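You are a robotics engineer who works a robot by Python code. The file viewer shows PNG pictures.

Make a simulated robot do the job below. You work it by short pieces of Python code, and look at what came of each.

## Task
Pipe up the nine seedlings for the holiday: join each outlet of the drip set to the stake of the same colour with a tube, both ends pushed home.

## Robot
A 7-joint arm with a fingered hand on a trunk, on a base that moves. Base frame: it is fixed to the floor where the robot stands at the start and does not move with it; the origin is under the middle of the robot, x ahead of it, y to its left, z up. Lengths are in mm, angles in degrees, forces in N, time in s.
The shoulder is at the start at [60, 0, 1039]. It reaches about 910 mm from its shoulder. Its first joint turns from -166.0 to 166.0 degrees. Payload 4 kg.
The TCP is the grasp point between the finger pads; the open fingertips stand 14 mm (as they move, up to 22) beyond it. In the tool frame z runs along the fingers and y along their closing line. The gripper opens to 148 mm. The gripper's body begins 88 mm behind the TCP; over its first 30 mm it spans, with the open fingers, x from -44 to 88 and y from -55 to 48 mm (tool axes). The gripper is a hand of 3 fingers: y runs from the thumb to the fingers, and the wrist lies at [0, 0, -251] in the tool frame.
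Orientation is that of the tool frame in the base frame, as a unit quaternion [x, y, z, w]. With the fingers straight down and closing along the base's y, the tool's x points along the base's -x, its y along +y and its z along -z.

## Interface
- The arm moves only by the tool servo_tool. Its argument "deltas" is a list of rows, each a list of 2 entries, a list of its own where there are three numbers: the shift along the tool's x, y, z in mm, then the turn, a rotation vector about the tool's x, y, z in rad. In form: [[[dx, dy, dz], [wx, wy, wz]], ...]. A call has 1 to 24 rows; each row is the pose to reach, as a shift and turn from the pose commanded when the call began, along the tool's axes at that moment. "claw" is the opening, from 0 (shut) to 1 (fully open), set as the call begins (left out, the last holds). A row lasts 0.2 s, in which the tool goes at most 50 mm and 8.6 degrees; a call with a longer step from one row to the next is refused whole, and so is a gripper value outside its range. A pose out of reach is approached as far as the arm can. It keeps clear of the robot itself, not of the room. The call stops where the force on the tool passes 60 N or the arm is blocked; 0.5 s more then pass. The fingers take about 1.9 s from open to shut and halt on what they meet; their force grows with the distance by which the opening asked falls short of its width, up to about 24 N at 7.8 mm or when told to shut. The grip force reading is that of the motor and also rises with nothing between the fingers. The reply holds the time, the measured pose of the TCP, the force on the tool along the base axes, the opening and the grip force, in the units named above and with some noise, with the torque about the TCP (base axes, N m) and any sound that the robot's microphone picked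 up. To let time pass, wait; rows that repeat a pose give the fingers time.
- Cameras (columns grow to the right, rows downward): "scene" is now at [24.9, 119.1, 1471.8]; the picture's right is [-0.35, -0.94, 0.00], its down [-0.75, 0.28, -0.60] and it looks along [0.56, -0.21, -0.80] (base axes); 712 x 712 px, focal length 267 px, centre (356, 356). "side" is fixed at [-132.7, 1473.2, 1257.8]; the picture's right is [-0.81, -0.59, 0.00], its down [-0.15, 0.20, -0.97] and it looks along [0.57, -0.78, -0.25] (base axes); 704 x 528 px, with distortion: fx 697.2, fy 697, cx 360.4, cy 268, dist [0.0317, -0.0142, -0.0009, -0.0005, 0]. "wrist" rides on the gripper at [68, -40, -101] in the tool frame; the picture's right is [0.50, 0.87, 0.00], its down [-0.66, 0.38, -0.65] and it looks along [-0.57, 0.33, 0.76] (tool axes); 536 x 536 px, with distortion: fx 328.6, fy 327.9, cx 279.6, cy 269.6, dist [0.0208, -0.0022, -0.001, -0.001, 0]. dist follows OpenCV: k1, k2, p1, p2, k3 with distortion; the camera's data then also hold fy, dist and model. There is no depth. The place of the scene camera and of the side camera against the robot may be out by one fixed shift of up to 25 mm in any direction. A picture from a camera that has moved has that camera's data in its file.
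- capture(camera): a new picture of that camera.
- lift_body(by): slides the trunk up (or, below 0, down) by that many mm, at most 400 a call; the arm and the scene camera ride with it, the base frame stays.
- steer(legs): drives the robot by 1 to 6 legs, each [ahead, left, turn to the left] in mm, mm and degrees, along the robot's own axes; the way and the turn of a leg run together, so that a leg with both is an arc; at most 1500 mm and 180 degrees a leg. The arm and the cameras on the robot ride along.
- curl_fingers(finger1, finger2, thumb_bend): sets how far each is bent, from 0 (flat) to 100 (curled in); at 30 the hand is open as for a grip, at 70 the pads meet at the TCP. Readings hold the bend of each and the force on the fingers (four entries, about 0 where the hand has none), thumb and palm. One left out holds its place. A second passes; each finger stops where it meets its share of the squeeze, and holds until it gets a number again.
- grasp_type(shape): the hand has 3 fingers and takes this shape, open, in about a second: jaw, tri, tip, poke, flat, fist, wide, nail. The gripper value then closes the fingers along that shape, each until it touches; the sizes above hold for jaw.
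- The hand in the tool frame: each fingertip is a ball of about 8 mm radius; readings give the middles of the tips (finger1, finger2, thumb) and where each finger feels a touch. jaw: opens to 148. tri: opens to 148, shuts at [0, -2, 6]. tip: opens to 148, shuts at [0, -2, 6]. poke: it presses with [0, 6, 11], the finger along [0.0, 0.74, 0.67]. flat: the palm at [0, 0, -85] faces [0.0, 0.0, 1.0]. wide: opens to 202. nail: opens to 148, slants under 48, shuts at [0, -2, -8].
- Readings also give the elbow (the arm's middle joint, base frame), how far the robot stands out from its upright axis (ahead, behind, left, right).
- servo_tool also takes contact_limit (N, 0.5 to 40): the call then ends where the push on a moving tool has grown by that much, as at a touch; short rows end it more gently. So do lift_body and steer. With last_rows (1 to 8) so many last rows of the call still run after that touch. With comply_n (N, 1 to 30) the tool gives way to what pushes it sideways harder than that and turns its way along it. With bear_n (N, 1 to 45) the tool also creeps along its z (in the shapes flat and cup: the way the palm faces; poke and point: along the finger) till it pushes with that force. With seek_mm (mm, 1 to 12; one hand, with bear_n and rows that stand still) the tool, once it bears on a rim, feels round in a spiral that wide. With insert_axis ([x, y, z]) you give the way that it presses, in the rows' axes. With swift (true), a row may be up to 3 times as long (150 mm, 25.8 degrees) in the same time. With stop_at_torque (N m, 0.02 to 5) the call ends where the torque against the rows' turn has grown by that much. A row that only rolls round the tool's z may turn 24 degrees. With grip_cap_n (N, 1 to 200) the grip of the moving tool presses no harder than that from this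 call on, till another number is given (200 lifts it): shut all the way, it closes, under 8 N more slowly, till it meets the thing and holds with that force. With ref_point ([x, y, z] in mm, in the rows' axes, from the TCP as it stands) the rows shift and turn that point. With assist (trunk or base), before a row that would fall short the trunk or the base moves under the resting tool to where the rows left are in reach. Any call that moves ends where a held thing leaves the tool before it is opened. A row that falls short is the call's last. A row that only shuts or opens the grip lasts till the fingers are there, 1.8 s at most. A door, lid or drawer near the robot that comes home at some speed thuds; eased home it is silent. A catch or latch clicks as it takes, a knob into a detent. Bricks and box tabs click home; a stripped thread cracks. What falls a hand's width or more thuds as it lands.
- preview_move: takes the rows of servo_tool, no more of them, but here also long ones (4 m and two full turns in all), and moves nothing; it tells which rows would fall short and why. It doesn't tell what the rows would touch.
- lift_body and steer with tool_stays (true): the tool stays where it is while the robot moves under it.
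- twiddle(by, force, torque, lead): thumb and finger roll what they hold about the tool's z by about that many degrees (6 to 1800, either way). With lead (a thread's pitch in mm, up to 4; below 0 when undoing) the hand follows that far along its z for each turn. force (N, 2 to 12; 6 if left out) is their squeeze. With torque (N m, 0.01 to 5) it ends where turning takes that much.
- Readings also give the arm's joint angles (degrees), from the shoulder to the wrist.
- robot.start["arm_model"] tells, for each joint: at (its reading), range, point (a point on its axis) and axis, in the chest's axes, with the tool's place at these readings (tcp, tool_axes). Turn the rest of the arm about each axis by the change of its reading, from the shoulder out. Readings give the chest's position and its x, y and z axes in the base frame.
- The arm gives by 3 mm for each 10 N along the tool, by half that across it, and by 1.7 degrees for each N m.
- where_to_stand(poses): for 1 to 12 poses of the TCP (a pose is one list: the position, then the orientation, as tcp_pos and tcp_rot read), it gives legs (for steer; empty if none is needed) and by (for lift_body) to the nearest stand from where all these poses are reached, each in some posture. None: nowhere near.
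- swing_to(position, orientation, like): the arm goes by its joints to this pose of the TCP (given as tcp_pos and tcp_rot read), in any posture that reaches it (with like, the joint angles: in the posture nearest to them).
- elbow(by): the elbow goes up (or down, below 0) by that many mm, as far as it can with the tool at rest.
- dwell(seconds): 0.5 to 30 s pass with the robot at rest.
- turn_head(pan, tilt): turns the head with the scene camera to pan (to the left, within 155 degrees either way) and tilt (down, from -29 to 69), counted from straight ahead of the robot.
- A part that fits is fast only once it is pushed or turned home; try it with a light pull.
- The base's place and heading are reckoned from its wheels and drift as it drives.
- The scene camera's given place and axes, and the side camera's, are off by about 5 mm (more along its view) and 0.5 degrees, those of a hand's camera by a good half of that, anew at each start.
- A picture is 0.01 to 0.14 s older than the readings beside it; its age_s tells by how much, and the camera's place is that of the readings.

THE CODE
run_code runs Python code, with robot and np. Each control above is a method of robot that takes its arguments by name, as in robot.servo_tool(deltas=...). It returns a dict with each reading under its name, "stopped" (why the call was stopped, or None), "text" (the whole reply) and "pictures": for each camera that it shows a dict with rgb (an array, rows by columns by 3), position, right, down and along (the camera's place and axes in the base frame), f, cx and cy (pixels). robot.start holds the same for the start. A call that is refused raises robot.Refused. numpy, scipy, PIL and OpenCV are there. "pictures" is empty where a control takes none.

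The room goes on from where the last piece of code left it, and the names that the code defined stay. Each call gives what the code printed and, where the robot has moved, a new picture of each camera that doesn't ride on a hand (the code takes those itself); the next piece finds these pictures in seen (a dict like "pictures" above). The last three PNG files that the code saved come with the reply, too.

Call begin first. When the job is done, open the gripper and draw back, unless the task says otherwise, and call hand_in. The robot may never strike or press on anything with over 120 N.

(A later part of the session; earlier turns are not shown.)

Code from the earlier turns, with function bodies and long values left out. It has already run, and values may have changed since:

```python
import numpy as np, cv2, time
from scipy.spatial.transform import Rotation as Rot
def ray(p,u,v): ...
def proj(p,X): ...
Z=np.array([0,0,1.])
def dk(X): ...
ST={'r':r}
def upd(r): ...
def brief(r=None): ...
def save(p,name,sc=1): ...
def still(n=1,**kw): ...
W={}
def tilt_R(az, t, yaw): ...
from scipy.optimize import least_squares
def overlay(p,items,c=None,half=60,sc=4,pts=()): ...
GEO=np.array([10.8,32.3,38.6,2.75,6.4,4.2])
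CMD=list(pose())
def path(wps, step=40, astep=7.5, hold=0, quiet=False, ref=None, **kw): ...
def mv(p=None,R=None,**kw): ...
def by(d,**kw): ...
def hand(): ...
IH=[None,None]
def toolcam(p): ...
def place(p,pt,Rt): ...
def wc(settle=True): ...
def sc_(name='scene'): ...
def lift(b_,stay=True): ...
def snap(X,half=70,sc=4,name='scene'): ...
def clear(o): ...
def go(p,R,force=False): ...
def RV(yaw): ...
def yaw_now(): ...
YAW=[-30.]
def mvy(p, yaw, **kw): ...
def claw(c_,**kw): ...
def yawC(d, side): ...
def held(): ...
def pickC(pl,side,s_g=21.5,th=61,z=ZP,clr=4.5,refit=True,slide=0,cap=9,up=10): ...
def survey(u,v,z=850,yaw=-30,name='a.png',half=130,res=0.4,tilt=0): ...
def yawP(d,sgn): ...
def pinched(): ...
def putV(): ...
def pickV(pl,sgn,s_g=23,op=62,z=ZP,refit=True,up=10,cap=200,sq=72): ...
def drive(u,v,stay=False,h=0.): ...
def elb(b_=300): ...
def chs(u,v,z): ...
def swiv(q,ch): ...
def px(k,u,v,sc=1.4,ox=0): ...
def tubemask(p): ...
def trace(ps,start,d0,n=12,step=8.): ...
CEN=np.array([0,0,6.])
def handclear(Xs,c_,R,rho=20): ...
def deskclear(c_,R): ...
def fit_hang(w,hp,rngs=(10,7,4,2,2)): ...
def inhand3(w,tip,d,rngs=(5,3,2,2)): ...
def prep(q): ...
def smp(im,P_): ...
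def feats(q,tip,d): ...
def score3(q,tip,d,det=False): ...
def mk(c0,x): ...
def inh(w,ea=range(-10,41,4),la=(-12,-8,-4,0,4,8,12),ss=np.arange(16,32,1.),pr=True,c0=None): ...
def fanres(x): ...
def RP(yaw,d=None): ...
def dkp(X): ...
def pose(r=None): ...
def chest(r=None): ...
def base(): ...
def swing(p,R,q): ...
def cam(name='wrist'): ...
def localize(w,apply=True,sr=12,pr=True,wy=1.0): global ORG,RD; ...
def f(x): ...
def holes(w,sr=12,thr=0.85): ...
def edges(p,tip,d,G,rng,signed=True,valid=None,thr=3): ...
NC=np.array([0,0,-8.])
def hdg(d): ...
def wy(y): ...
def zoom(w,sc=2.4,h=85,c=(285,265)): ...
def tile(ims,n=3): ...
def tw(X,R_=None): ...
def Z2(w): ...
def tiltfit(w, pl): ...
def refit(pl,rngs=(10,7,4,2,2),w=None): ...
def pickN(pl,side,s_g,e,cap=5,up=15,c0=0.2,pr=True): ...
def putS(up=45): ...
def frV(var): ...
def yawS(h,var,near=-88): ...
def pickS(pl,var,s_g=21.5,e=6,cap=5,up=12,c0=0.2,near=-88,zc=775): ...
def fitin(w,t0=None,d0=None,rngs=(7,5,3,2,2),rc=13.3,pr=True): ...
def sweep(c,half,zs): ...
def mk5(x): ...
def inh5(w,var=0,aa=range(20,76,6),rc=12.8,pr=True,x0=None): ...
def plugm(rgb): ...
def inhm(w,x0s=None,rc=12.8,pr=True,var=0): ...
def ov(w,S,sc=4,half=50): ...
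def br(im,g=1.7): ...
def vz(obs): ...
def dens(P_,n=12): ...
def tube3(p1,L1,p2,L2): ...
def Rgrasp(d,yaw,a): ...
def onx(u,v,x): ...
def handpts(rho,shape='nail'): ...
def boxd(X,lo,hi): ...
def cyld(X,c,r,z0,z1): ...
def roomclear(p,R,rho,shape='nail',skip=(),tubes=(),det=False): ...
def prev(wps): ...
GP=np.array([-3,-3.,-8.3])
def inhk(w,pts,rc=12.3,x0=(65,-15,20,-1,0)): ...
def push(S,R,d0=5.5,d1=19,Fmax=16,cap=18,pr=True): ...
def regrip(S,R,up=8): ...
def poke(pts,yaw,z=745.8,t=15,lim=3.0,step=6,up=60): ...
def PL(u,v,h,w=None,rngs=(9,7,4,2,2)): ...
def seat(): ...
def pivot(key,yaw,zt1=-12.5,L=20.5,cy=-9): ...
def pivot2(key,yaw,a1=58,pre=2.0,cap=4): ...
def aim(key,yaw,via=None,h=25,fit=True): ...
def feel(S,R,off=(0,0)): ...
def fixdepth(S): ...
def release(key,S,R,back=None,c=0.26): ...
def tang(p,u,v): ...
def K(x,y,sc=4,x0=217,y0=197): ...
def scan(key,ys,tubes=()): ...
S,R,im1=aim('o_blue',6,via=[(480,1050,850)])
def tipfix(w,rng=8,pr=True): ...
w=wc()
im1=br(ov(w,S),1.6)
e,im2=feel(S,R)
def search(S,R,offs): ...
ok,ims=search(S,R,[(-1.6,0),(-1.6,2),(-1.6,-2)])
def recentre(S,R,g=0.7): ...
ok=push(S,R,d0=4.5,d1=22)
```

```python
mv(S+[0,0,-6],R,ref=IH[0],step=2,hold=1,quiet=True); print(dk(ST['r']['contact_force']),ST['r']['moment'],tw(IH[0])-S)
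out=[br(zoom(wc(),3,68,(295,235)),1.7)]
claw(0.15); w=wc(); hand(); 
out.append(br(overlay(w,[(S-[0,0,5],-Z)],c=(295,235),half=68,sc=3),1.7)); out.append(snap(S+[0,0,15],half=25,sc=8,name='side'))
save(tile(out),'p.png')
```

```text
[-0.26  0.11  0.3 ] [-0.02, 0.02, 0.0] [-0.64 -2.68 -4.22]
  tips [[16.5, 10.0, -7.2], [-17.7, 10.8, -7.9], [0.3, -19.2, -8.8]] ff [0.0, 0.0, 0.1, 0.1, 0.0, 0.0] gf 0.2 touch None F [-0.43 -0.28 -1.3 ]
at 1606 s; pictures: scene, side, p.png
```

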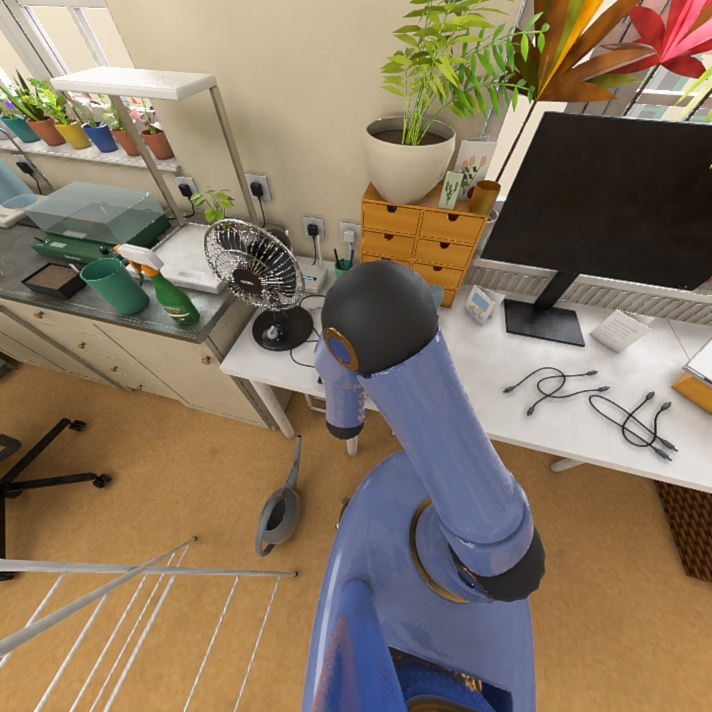

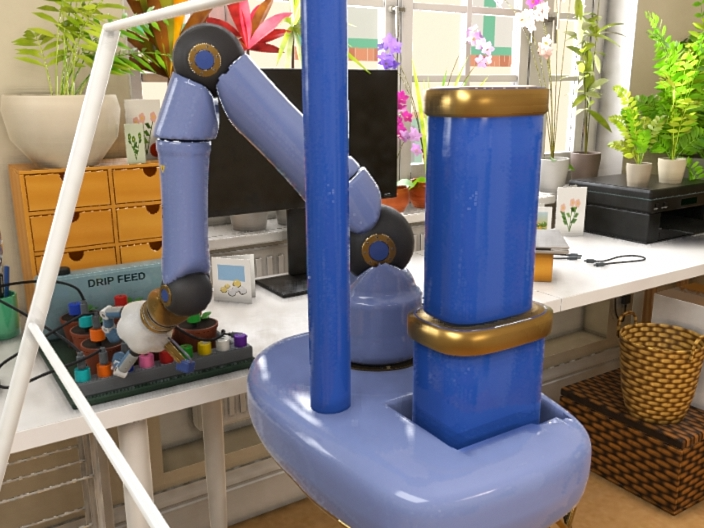

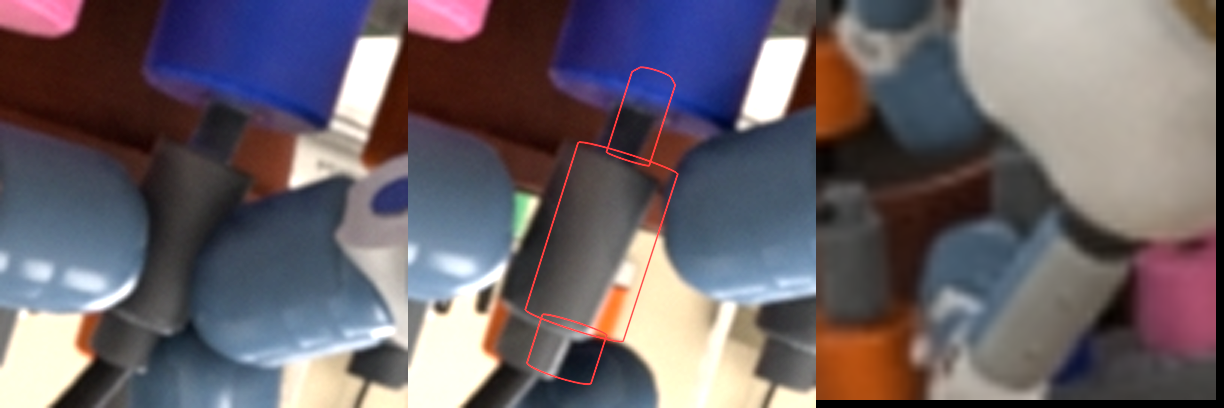

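```python
import inspect
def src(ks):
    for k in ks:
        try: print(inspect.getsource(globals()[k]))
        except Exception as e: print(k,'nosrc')
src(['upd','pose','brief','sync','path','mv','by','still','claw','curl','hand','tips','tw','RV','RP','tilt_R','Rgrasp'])
print(IH, GP, NC, CEN, S, GEO)
```

```text
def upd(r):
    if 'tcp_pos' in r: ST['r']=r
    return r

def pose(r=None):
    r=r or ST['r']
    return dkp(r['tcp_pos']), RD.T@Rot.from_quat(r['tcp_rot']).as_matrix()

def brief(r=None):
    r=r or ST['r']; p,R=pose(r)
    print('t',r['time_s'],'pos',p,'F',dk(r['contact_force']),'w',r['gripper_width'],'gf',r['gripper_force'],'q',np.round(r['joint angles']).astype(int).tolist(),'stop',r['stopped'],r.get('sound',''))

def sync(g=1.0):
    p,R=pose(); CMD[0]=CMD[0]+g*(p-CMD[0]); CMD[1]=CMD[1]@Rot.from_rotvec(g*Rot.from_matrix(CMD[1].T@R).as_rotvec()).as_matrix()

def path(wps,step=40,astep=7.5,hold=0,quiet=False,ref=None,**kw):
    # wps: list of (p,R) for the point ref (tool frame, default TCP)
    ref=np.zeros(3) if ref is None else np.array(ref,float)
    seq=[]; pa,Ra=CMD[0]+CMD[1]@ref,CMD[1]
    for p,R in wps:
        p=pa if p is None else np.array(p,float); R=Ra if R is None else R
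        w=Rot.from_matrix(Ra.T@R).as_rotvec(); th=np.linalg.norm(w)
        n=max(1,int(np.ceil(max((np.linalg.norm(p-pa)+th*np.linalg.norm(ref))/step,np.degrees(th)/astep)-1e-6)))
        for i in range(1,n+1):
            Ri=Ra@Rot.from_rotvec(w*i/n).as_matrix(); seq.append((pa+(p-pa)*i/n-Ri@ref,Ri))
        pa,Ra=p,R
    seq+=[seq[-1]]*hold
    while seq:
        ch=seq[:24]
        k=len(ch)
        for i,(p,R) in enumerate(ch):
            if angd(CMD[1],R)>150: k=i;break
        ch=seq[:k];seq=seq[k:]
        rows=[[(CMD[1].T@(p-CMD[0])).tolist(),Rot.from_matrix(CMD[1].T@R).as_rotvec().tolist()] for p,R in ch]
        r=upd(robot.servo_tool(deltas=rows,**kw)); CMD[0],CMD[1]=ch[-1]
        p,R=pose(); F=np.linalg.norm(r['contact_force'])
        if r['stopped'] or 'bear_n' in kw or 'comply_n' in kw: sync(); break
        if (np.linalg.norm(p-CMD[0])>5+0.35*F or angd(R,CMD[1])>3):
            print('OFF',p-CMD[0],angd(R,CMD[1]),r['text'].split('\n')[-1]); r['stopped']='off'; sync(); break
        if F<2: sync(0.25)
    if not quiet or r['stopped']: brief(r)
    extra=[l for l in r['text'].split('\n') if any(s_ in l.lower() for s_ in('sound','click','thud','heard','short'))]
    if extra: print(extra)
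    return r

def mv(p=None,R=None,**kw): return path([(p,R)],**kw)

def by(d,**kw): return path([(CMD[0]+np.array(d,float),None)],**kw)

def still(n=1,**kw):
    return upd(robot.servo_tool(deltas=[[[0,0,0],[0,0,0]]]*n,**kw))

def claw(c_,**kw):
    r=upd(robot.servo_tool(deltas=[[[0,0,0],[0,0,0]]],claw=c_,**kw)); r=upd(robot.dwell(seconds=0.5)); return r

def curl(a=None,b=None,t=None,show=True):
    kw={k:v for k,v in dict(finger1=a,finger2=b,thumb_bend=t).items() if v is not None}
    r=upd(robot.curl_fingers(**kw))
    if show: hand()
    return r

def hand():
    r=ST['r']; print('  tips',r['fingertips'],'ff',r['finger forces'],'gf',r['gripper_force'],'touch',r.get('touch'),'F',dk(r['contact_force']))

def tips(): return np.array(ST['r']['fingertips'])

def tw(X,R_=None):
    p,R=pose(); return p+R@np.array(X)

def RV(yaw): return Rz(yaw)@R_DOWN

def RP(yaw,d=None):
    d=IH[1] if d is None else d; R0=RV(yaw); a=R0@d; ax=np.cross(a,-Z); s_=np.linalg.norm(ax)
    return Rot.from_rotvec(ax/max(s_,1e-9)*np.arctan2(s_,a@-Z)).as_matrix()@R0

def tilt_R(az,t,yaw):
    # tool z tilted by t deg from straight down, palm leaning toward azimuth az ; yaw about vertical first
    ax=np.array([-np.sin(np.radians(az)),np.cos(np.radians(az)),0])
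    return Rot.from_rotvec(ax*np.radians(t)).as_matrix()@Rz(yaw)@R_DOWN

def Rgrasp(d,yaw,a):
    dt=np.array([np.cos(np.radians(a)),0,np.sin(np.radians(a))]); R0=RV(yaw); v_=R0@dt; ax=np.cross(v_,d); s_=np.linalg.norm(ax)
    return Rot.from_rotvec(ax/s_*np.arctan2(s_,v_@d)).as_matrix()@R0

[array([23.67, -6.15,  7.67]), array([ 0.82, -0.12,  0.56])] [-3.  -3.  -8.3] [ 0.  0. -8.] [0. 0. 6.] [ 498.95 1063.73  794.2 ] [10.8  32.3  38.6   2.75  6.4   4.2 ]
at 1606 s; pictures: none, as the robot has not moved
```

```python
w=wc(); brief(); hand(); print(pose()[1]); print('tip rel',tw(IH[0])-S)
save(w,'a.png',1.6)
save(tile([br(zoom(w,4,68),1.3),snap(S,45,6)],2),'b.png')
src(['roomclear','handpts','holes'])
```

```text
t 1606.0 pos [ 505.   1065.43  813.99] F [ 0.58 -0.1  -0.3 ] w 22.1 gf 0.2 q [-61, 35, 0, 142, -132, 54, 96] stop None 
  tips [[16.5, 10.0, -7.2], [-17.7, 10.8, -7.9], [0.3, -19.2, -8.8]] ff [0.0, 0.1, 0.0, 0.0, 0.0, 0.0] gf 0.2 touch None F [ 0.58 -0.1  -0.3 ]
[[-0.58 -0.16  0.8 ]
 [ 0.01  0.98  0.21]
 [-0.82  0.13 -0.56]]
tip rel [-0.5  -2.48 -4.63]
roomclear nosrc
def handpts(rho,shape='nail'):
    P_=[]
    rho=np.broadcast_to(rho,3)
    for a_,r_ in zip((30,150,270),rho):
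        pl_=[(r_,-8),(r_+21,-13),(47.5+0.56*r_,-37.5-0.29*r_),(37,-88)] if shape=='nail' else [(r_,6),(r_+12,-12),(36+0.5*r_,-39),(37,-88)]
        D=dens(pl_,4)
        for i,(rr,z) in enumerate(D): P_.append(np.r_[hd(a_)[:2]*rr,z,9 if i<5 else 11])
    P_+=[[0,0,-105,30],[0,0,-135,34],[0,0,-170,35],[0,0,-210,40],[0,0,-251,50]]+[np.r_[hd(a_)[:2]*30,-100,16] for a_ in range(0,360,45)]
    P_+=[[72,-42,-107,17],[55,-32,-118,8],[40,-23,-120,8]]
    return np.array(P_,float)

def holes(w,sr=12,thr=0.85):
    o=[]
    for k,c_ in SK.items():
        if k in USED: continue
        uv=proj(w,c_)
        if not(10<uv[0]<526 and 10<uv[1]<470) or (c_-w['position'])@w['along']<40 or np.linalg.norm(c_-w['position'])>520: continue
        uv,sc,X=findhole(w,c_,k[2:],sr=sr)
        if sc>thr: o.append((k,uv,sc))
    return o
at 1606 s; pictures: scene, side, a.png, b.png
```

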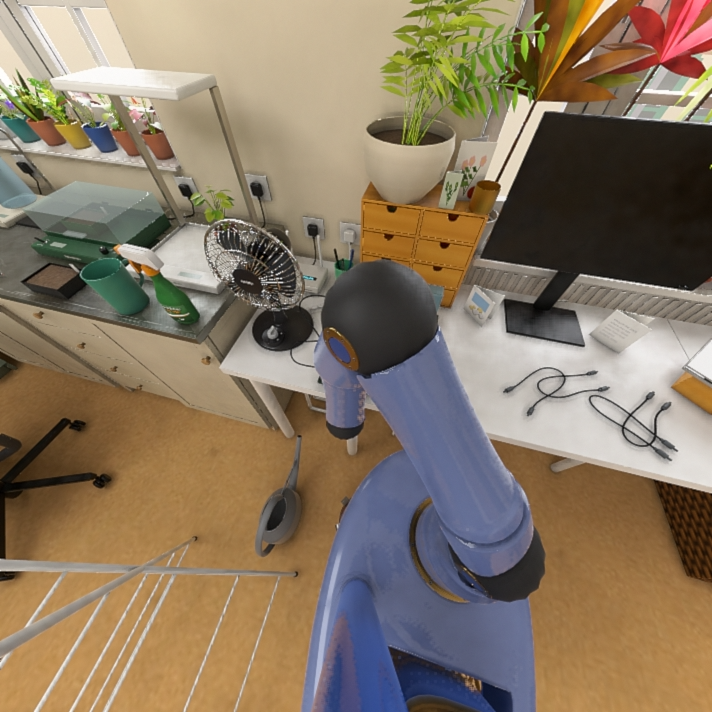

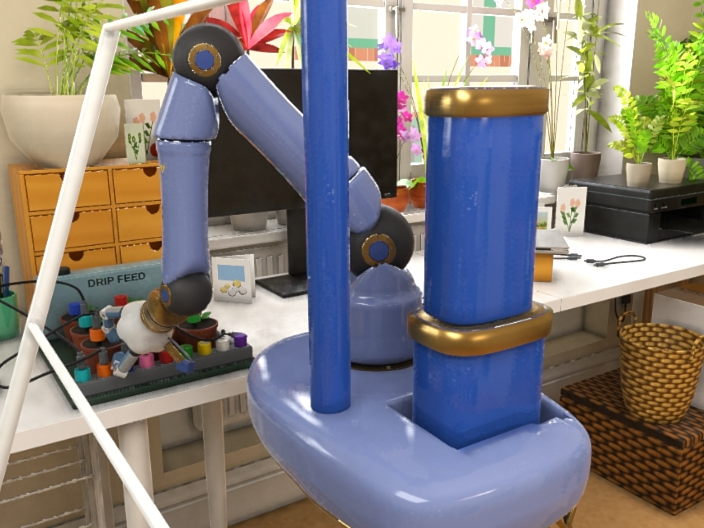

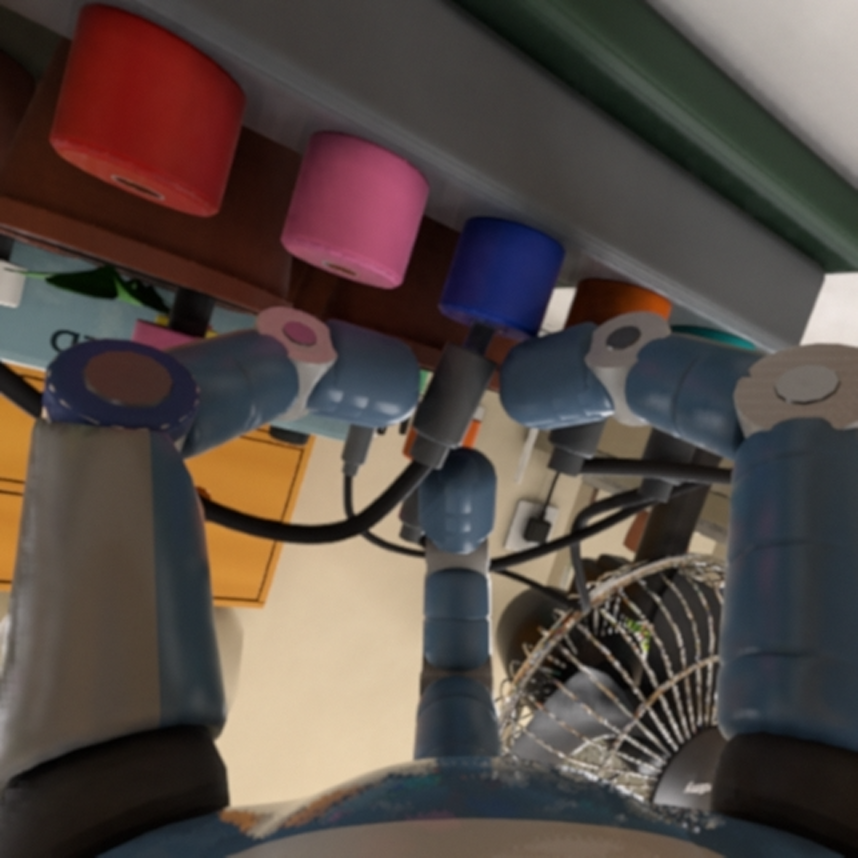

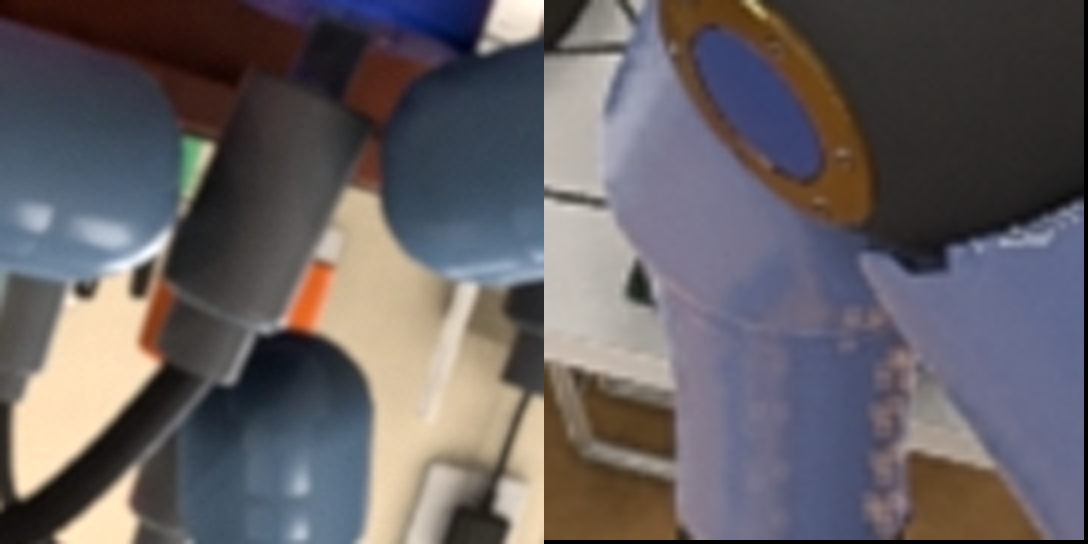

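```python
W['v1']=w
def fitsock(obs,S):
    # obs: list of (pic,[(s,uv)..]); plug through the mouth; x=(depth, lean_u, lean_v)
    def mkp(x):
        d=np.array([-x[1],-x[2],-1.]); d/=np.linalg.norm(d); return S+np.r_[x[3],x[4],0]+x[0]*d,d
    def f(x):
        t_,d_=mkp(x); return np.r_[np.concatenate([proj(p,t_-s_*d_)-np.array(uv) for p,pts in obs for s_,uv in pts]),x[3:]*1.0,x[1:3]*2]
    so=least_squares(f,[5,0,0,0,0]); print('depth',so.x[0].round(1),'lean u,v',np.degrees(np.arctan(so.x[1:3])).round(1),'off',so.x[3:].round(1),'res',so.fun.round(1)); return mkp(so.x)
k1=[(10.8,K(310,100)),(32.3,K(222,300)),(38.6,K(197,368))]
pl=fitsock([(w,k1)],S)
claw(0.2)
Rs=tilt_R(190,42,0)
print(roomclear(S+[0,0,21]-Rs@NC,Rs,23,skip=('o_blue',)), tw(NC)-S)
r=mv(S+[0,-2,21],Rs,ref=NC,step=5,astep=3,contact_limit=2.5)
w=wc(); W['v2']=w; hand()
save(w,'a.png',1.6); save(br(zoom(w,4,68),1.3),'b.png')
```

```text
depth 3.7 lean u,v [ 9.  -1.8] off [ 0.5 -0.8] res [ 0.5 -0.3 -0.1  1.5 -0.1 -1.   0.5 -0.8  0.3 -0.1]
(9.3, 'o_orange', 1) [-0.35  0.05 24.31]
t 1608.7 pos [ 503.91 1063.28  811.39] F [-0.45  0.04 -0.1 ] w 27.7 gf 0.0 q [-58, 28, -1, 137, -118, 33, 82] stop None 
  tips [[18.7, 10.6, -7.8], [-20.1, 12.4, -7.3], [-0.3, -23.9, -8.8]] ff [0.0, 0.1, 0.0, 0.1, 0.1, 0.0] gf 0.0 touch None F [ 0.58  0.44 -0.2 ]
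at 1609 s; pictures: scene, side, a.png, b.png
```

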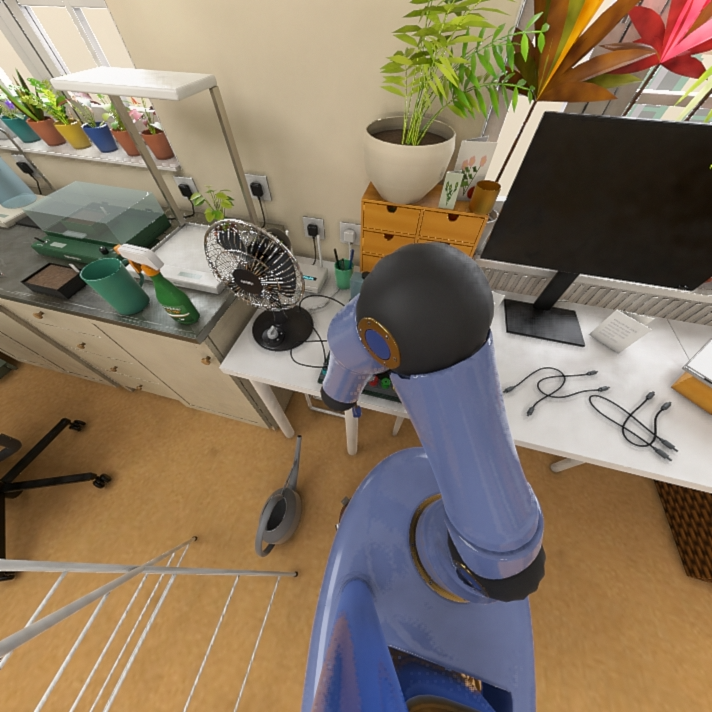

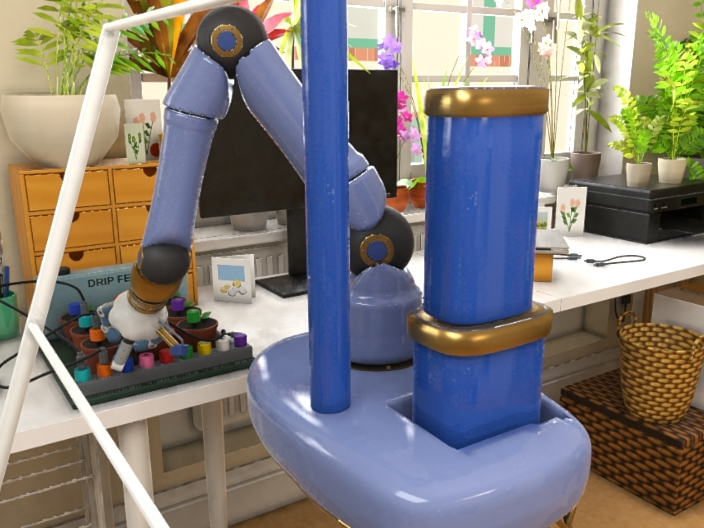

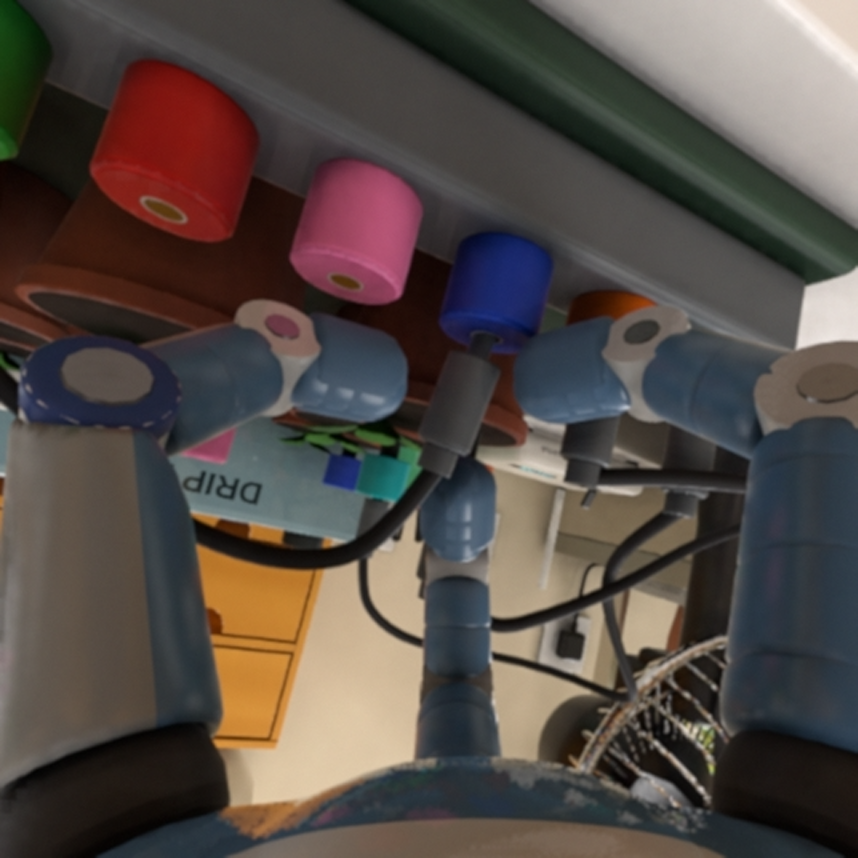

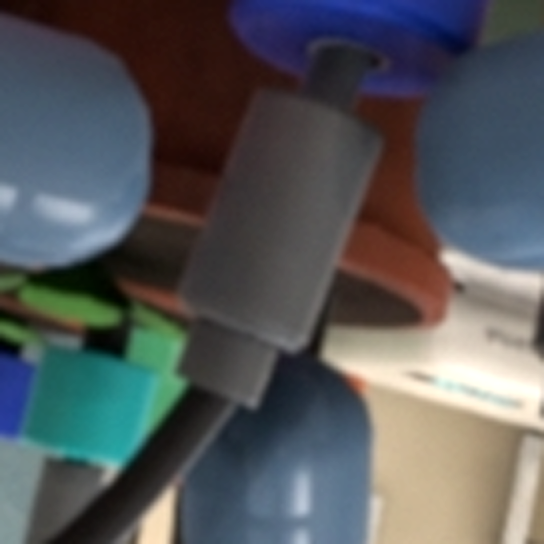

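```python
k2=[(10.8,K(320,118)),(32.3,K(242,320)),(38.6,K(216,385))]
pl=fitsock([(W['v1'],k1),(W['v2'],k2)],S); pl=fitsock([(W['v2'],k2)],S)
Rs=tilt_R(195,28,-8)
print(roomclear(S+[0,0,21]-Rs@NC,Rs,23,skip=('o_blue',)))
r=mv(S+[1,-2,22],Rs,ref=NC,step=5,astep=3,contact_limit=2.5)
w=wc(); localize(w); w=wc(); W['v3']=w; hand()
save(w,'a.png',1.6); save(br(zoom(w,4,68),1.3),'b.png')
```

```text
depth 4.1 lean u,v [ -7.9 -11.1] off [ 1.2 -0.5] res [ 0.9 -1.9 -0.7  1.4 -1.6  0.5  0.2  0.4  0.6  0.   1.  -0.4  1.2 -0.5 -0.3 -0.4]
depth 4.0 lean u,v [ -6.6 -11.3] off [ 0.3 -0.7] res [ 0.4  0.1 -0.1  0.2  0.  -0.1  0.3 -0.7 -0.2 -0.4]
(7.9, 'o_pink', 26)
t 1610.9 pos [ 503.78 1062.8   808.59] F [-0.64 -0.57 -0.3 ] w 27.7 gf 0.2 q [-56, 25, -7, 131, -90, 13, 55] stop None 
loc n 1 shift [-0.27  0.82 -0.   -0.  ] res 0.0
  tips [[18.7, 10.6, -7.8], [-20.1, 12.4, -7.3], [-0.3, -23.9, -8.8]] ff [0.0, 0.0, 0.0, 0.0, 0.0, 0.1] gf 0.0 touch None F [0.13 0.48 1.2 ]
at 1612 s; pictures: scene, side, a.png, b.png
```

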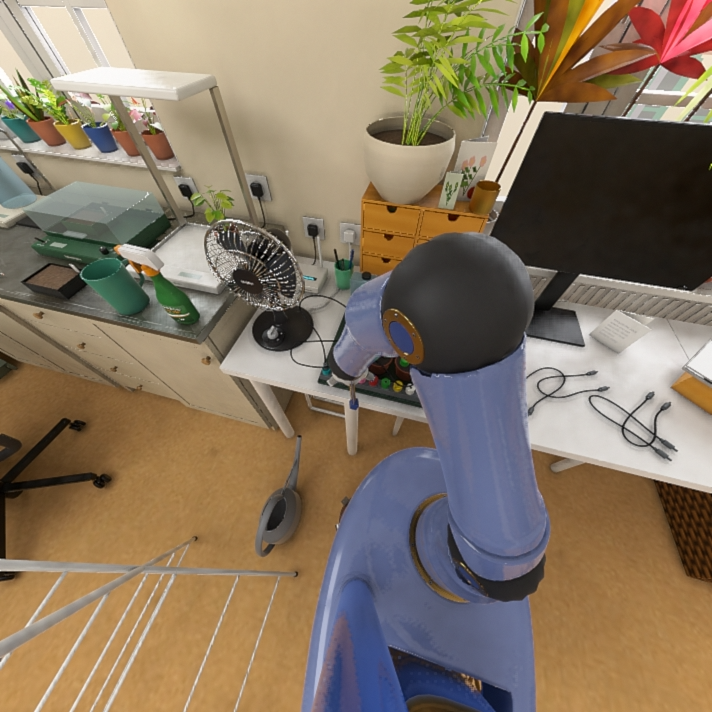

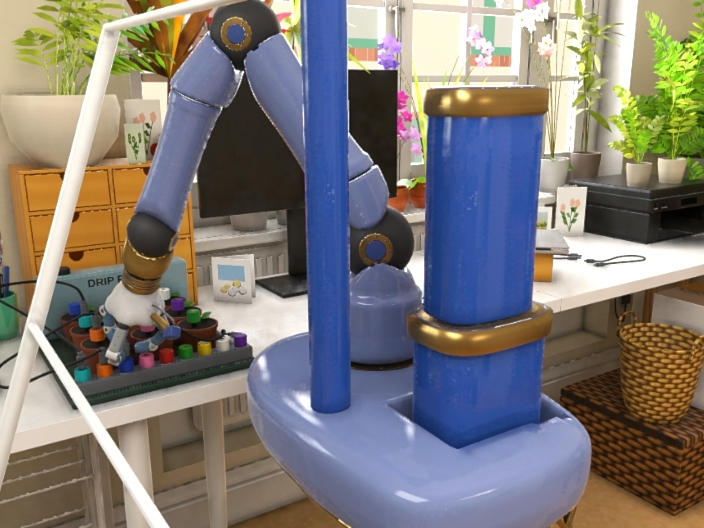

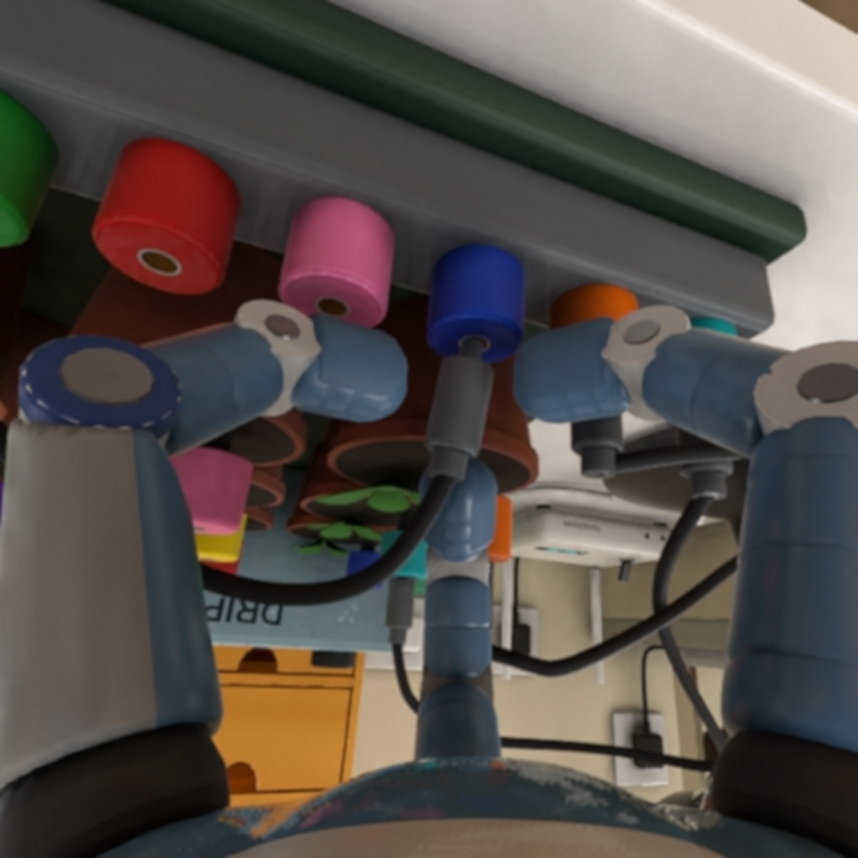

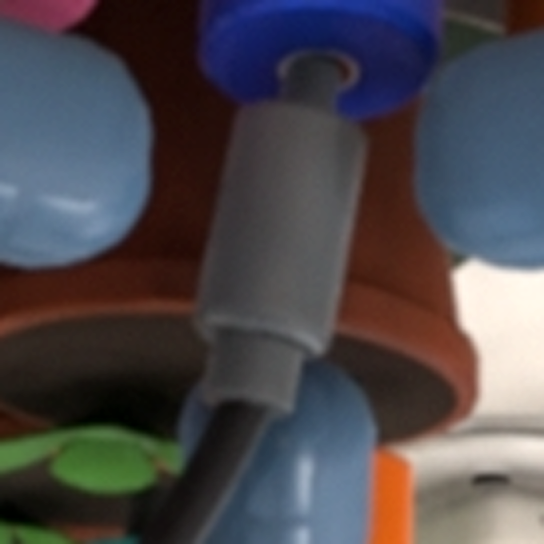

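```python
k3=[(10.8,K(303,130)),(32.3,K(264,332)),(38.6,K(247,400))]
pl=fitsock([(W['v3'],k3)],S)
print('ring now',tw(NC)-S)
G=S+[-0.5,-2,21]
r=mv(G,Rs,ref=NC,step=3,quiet=True)
still(8,claw=0,grip_cap_n=4); hand(); z1=zoom(wc(),4,68)
still(4,claw=0,grip_cap_n=10); hand(); w=wc(); W['v4']=w
save(br(tile([z1,zoom(w,4,68)],2),1.3),'b.png')
```

```text
depth 4.4 lean u,v [ 1.4 -7.7] off [ 0.2 -0.7] res [ 0.4  0.1 -0.5  0.4  0.3 -0.4  0.2 -0.7  0.  -0.3]
ring now [ 1.38 -2.86 21.54]
  tips [[11.0, 7.1, -8.3], [-12.1, 7.4, -7.7], [-0.5, -14.5, -7.9]] ff [3.7, 2.7, 0.0, 0.0, 2.7, 0.0] gf 4.5 touch [[9.3, 1.6, -0.1], [-8.1, 3.6, -10.0], [1.0, -8.1, -6.7]] F [-1.86  1.74  0.1 ]
  tips [[11.2, 6.5, -8.4], [-11.4, 7.1, -8.4], [0.1, -12.8, -7.9]] ff [9.4, 7.3, 0.0, 0.0, 8.0, 0.0] gf 10.3 touch [[7.8, 1.2, -1.4], [-7.2, 3.5, -9.6], [0.1, -8.2, -6.1]] F [-2.74  1.5  -0.1 ]
at 1617 s; pictures: scene, side, b.png
```

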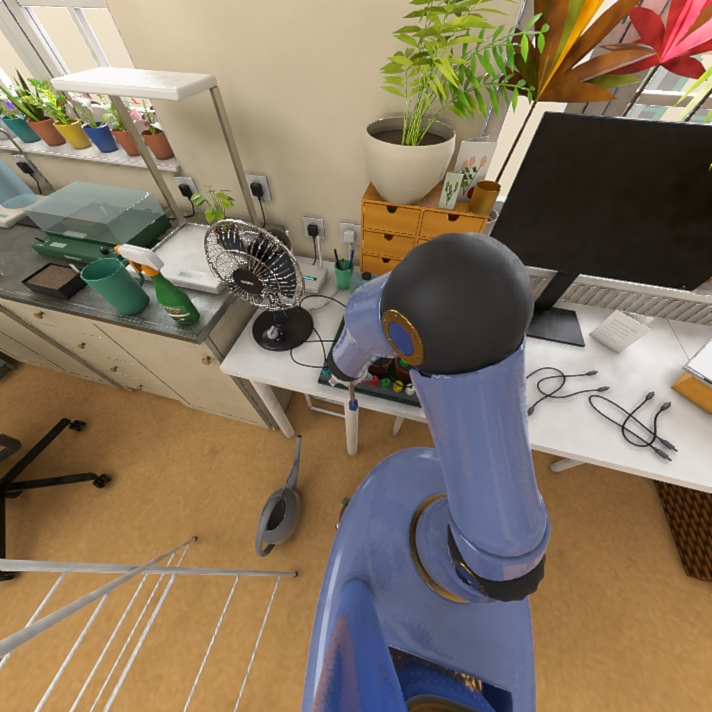

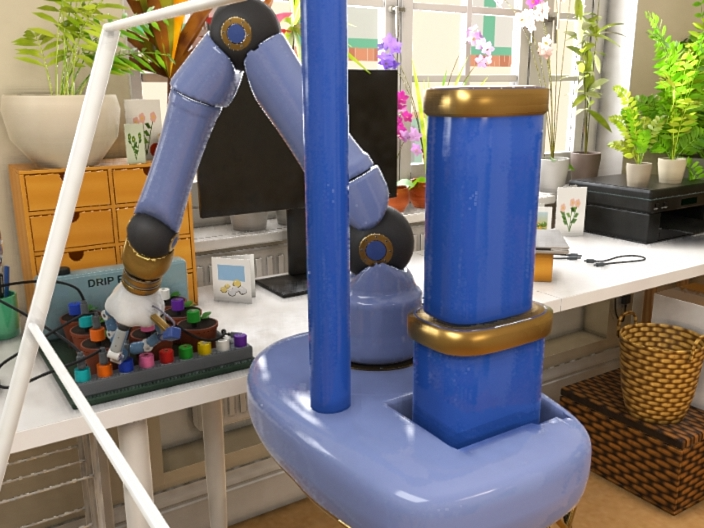

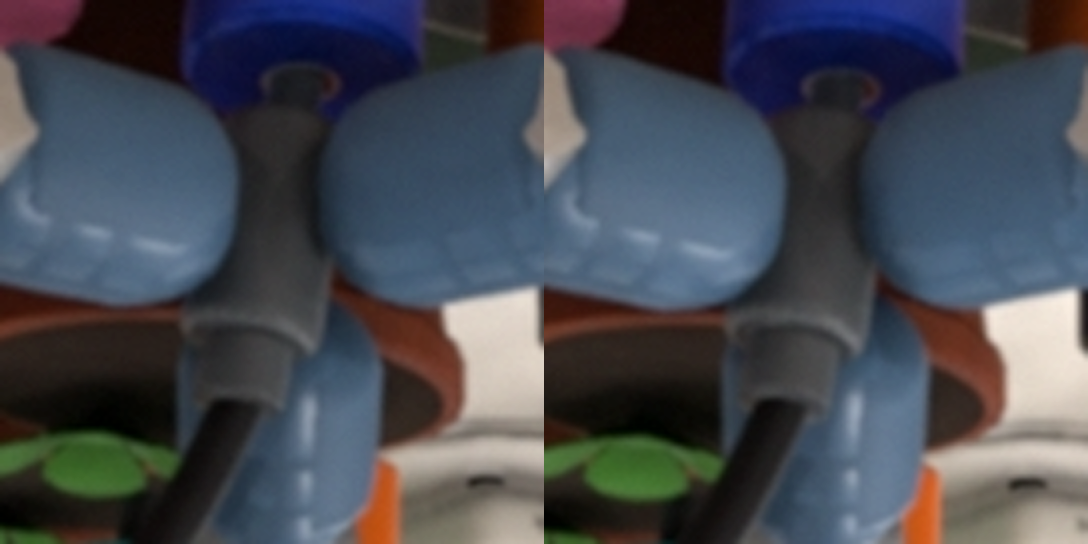

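```python
im=inhk(w,[(4.6,K(296,88)),(32.3,K(252,335)),(38.6,K(237,402))],rc=12.3,x0=(62,-10,26,-1,0))
p_,R_=pose(); print('tip',tw(IH[0])-S,'dir',R_@IH[1])
save(br(im,1.3),'b.png')
```

```text
inhand tip [ 9.96 -2.95 15.86] d [ 0.41 -0.05  0.91] x [65.31 -7.14 26.41 -1.69  0.87] res [ 0.5 -0.1 -0.2  0.5  0.6 -0.3  1.7  0.3 -1.1] s [22.  31.4 25.2]
tip [ 0.07  0.03 -4.55] dir [ 0.04  0.13 -0.99]
at 1617 s; pictures: b.png
```

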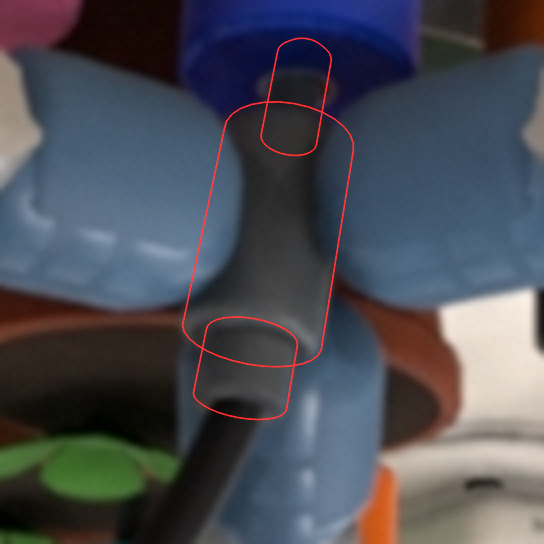

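```python
def upright(R_,d=None):
    a=R_@(IH[1] if d is None else d); ax=np.cross(a,-Z); s_=np.linalg.norm(ax)
    return Rot.from_rotvec(ax/max(s_,1e-9)*np.arctan2(s_,a@-Z)).as_matrix()@R_
R=upright(CMD[1]); YAW[0]=-8
r=mv(S+[0,0,-4.5],R,ref=IH[0],step=2,astep=3,hold=2); z1=br(ov(wc(),S),1.4)
ok=push(S,R,d0=6,d1=19,Fmax=16,cap=18)
save(tile([z1,br(ov(wc(),S),1.4)],2),'b.png')
```

```text
t 1618.1 pos [ 501.25 1064.75  809.3 ] F [-3.13 -1.33  0.8 ] w 11.2 gf 10.0 q [-50, 27, 2, 125, -60, 22, 24] stop None 
['heard: snap']
snap [(6.0, -3.9, 0.0), (7.5, -5.2, 4.6), (9.0, -6.9, 7.0), (10.5, -8.2, 5.9), (12.0, -8.6, 8.4), (13.5, -9.5, 10.5), (15.0, -11.6, 7.3), (16.5, -12.7, 9.1)] F [-3.89 -1.85  9.1 ]
  tips [[10.5, 6.7, -10.3], [-11.2, 5.4, -9.6], [0.2, -14.0, -9.2]] ff [17.3, 11.6, 0.1, 0.0, 20.3, 0.0] gf 18.3 touch [[7.1, 1.1, -2.5], [-6.7, 1.8, -11.7], [0.3, -9.0, -5.1]] F [-3.89 -1.85  9.1 ]
at 1625 s; pictures: scene, side, b.png
```

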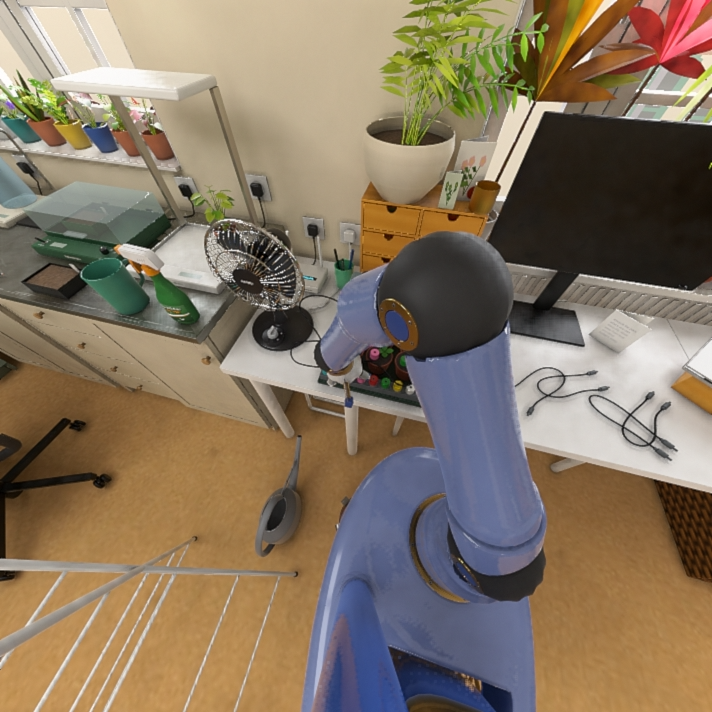

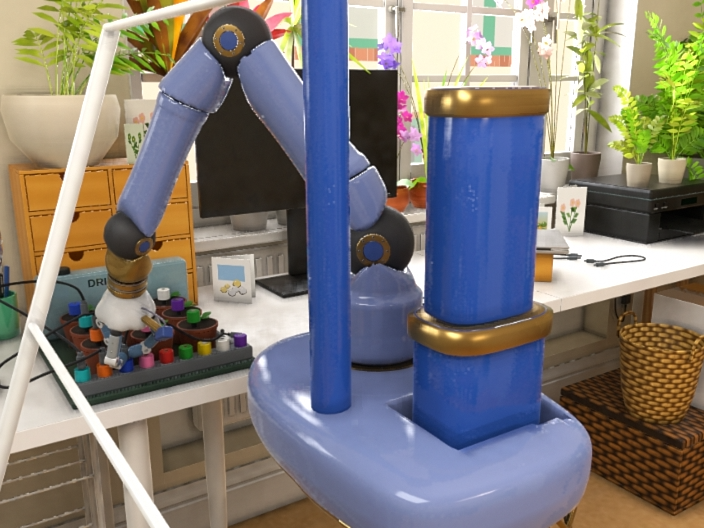

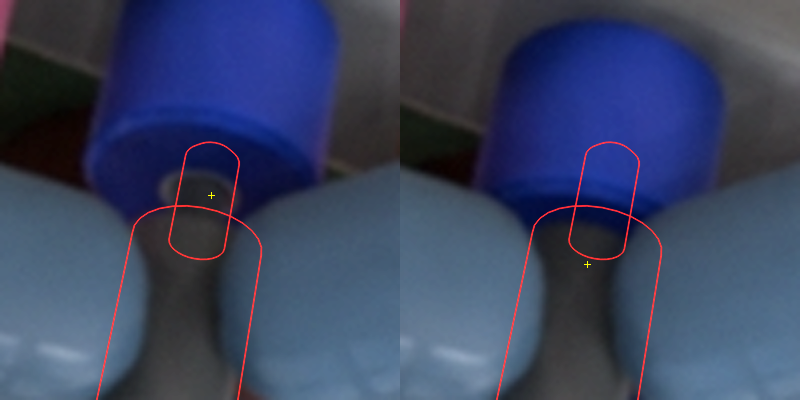

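```python
release('o_blue',S,R,back=165)
w=wc(); save(w,'b.png',1.3); brief()
mvy([470,1000,950],-30,quiet=True)
survey(590,850,z=930,yaw=-30,half=170,res=0.45); save(W['a'],'c.png',1.5)
```

```text
F [ 0.67 -0.06 -0.2 ]
t 1633.3 pos [ 448.92 1076.56  911.6 ] F [-0.64  0.82  0.2 ] w 103.6 gf 0.1 q [-48, 11, 12, 125, -40, 38, 7] stop None
at 1637 s; pictures: scene, side, b.png, a.png, c.png
```

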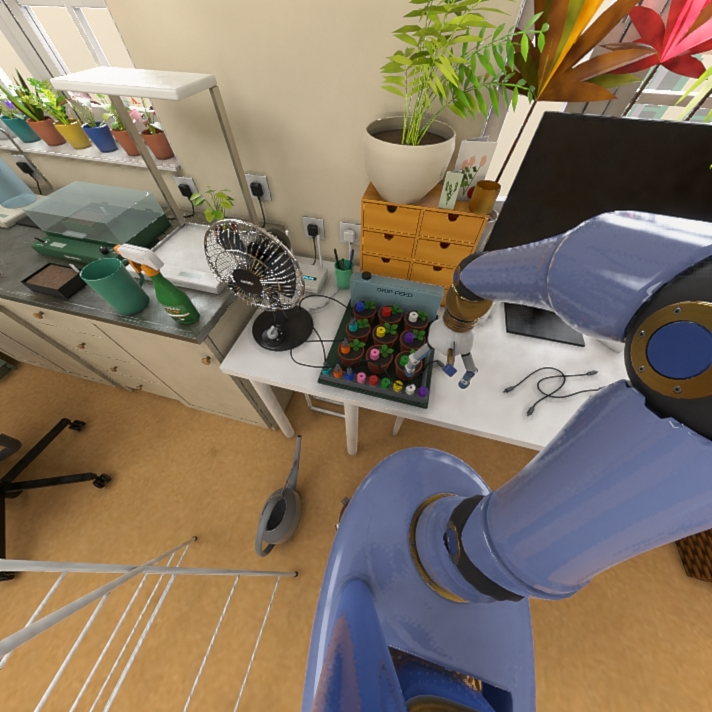

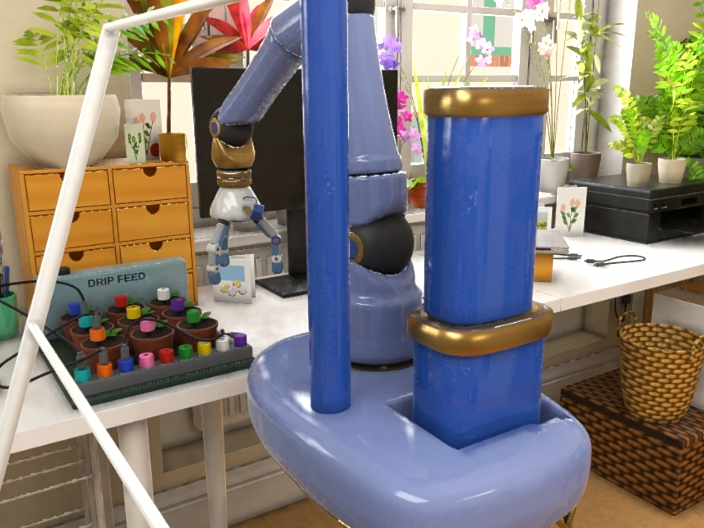

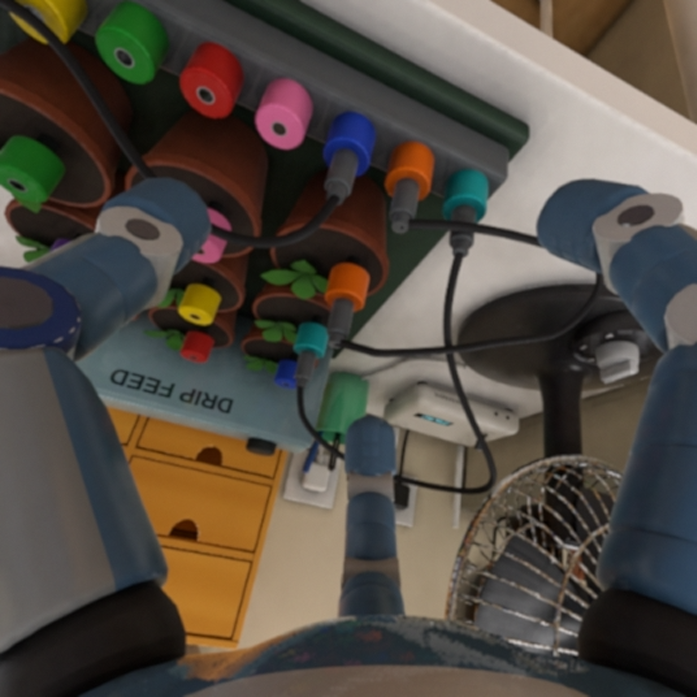

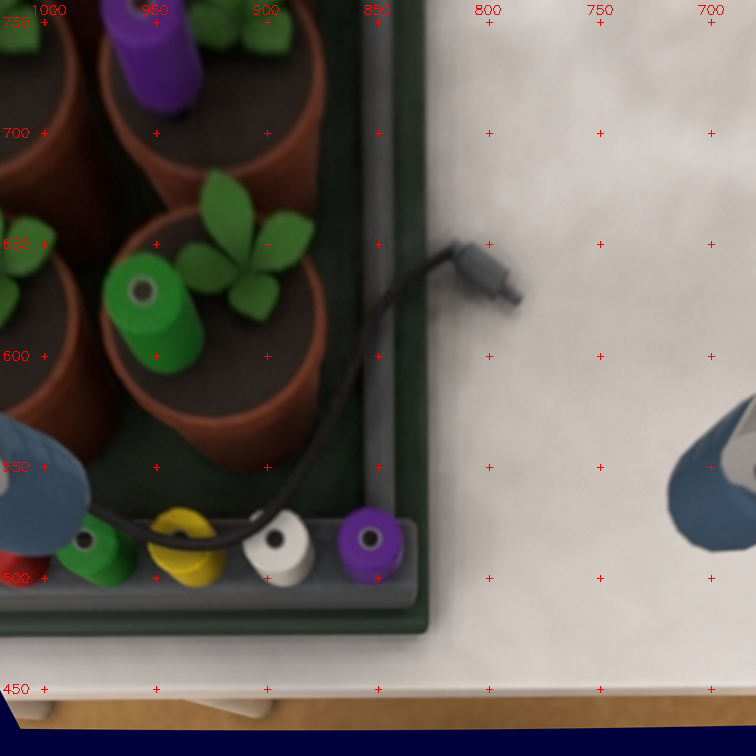

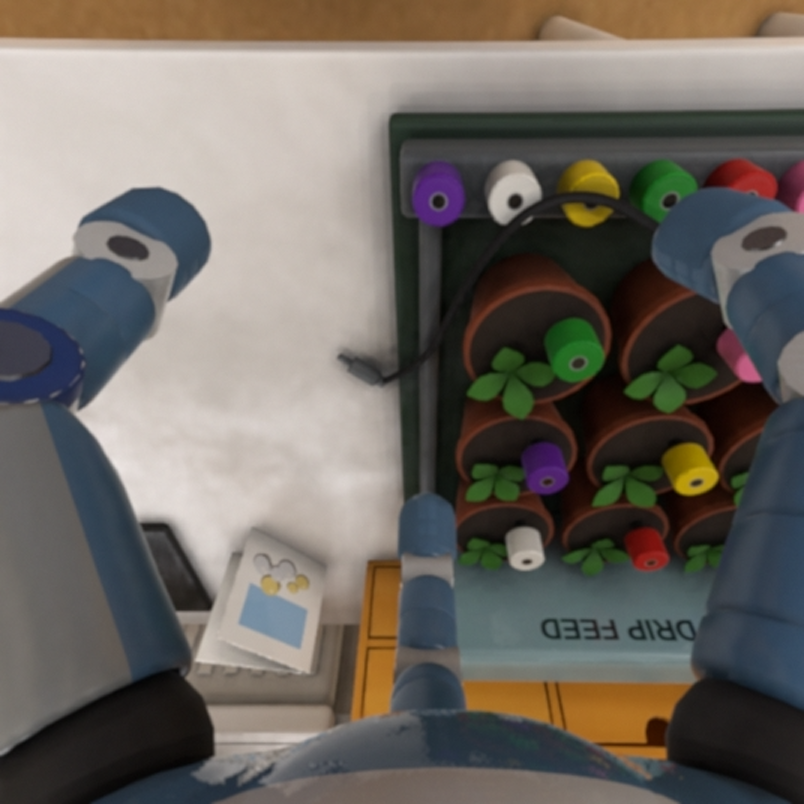

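```python
w1=W['a']
mvy([625,780,830],-30,quiet=True); w2=wc(); W['b']=w2
pl=PL(624,785,-130,w=w2)
mvy([625,770,830],40,quiet=True); w3=wc(); W['c']=w3
pl3=PL(624,785,-130,w=w3)
save(tile([overlay(w2,[pl[:2]],half=80,sc=3),overlay(w3,[pl[:2]],half=80,sc=3)],2),'a.png'); save(w3,'b.png',1.3)
```

```text
plug [624.07 785.33 742.4 ] -124.7 (0.2, [82])
plug [625.2  784.52 742.4 ] -121.9 (0.21, [73])
at 1642 s; pictures: scene, side, a.png, b.png
```

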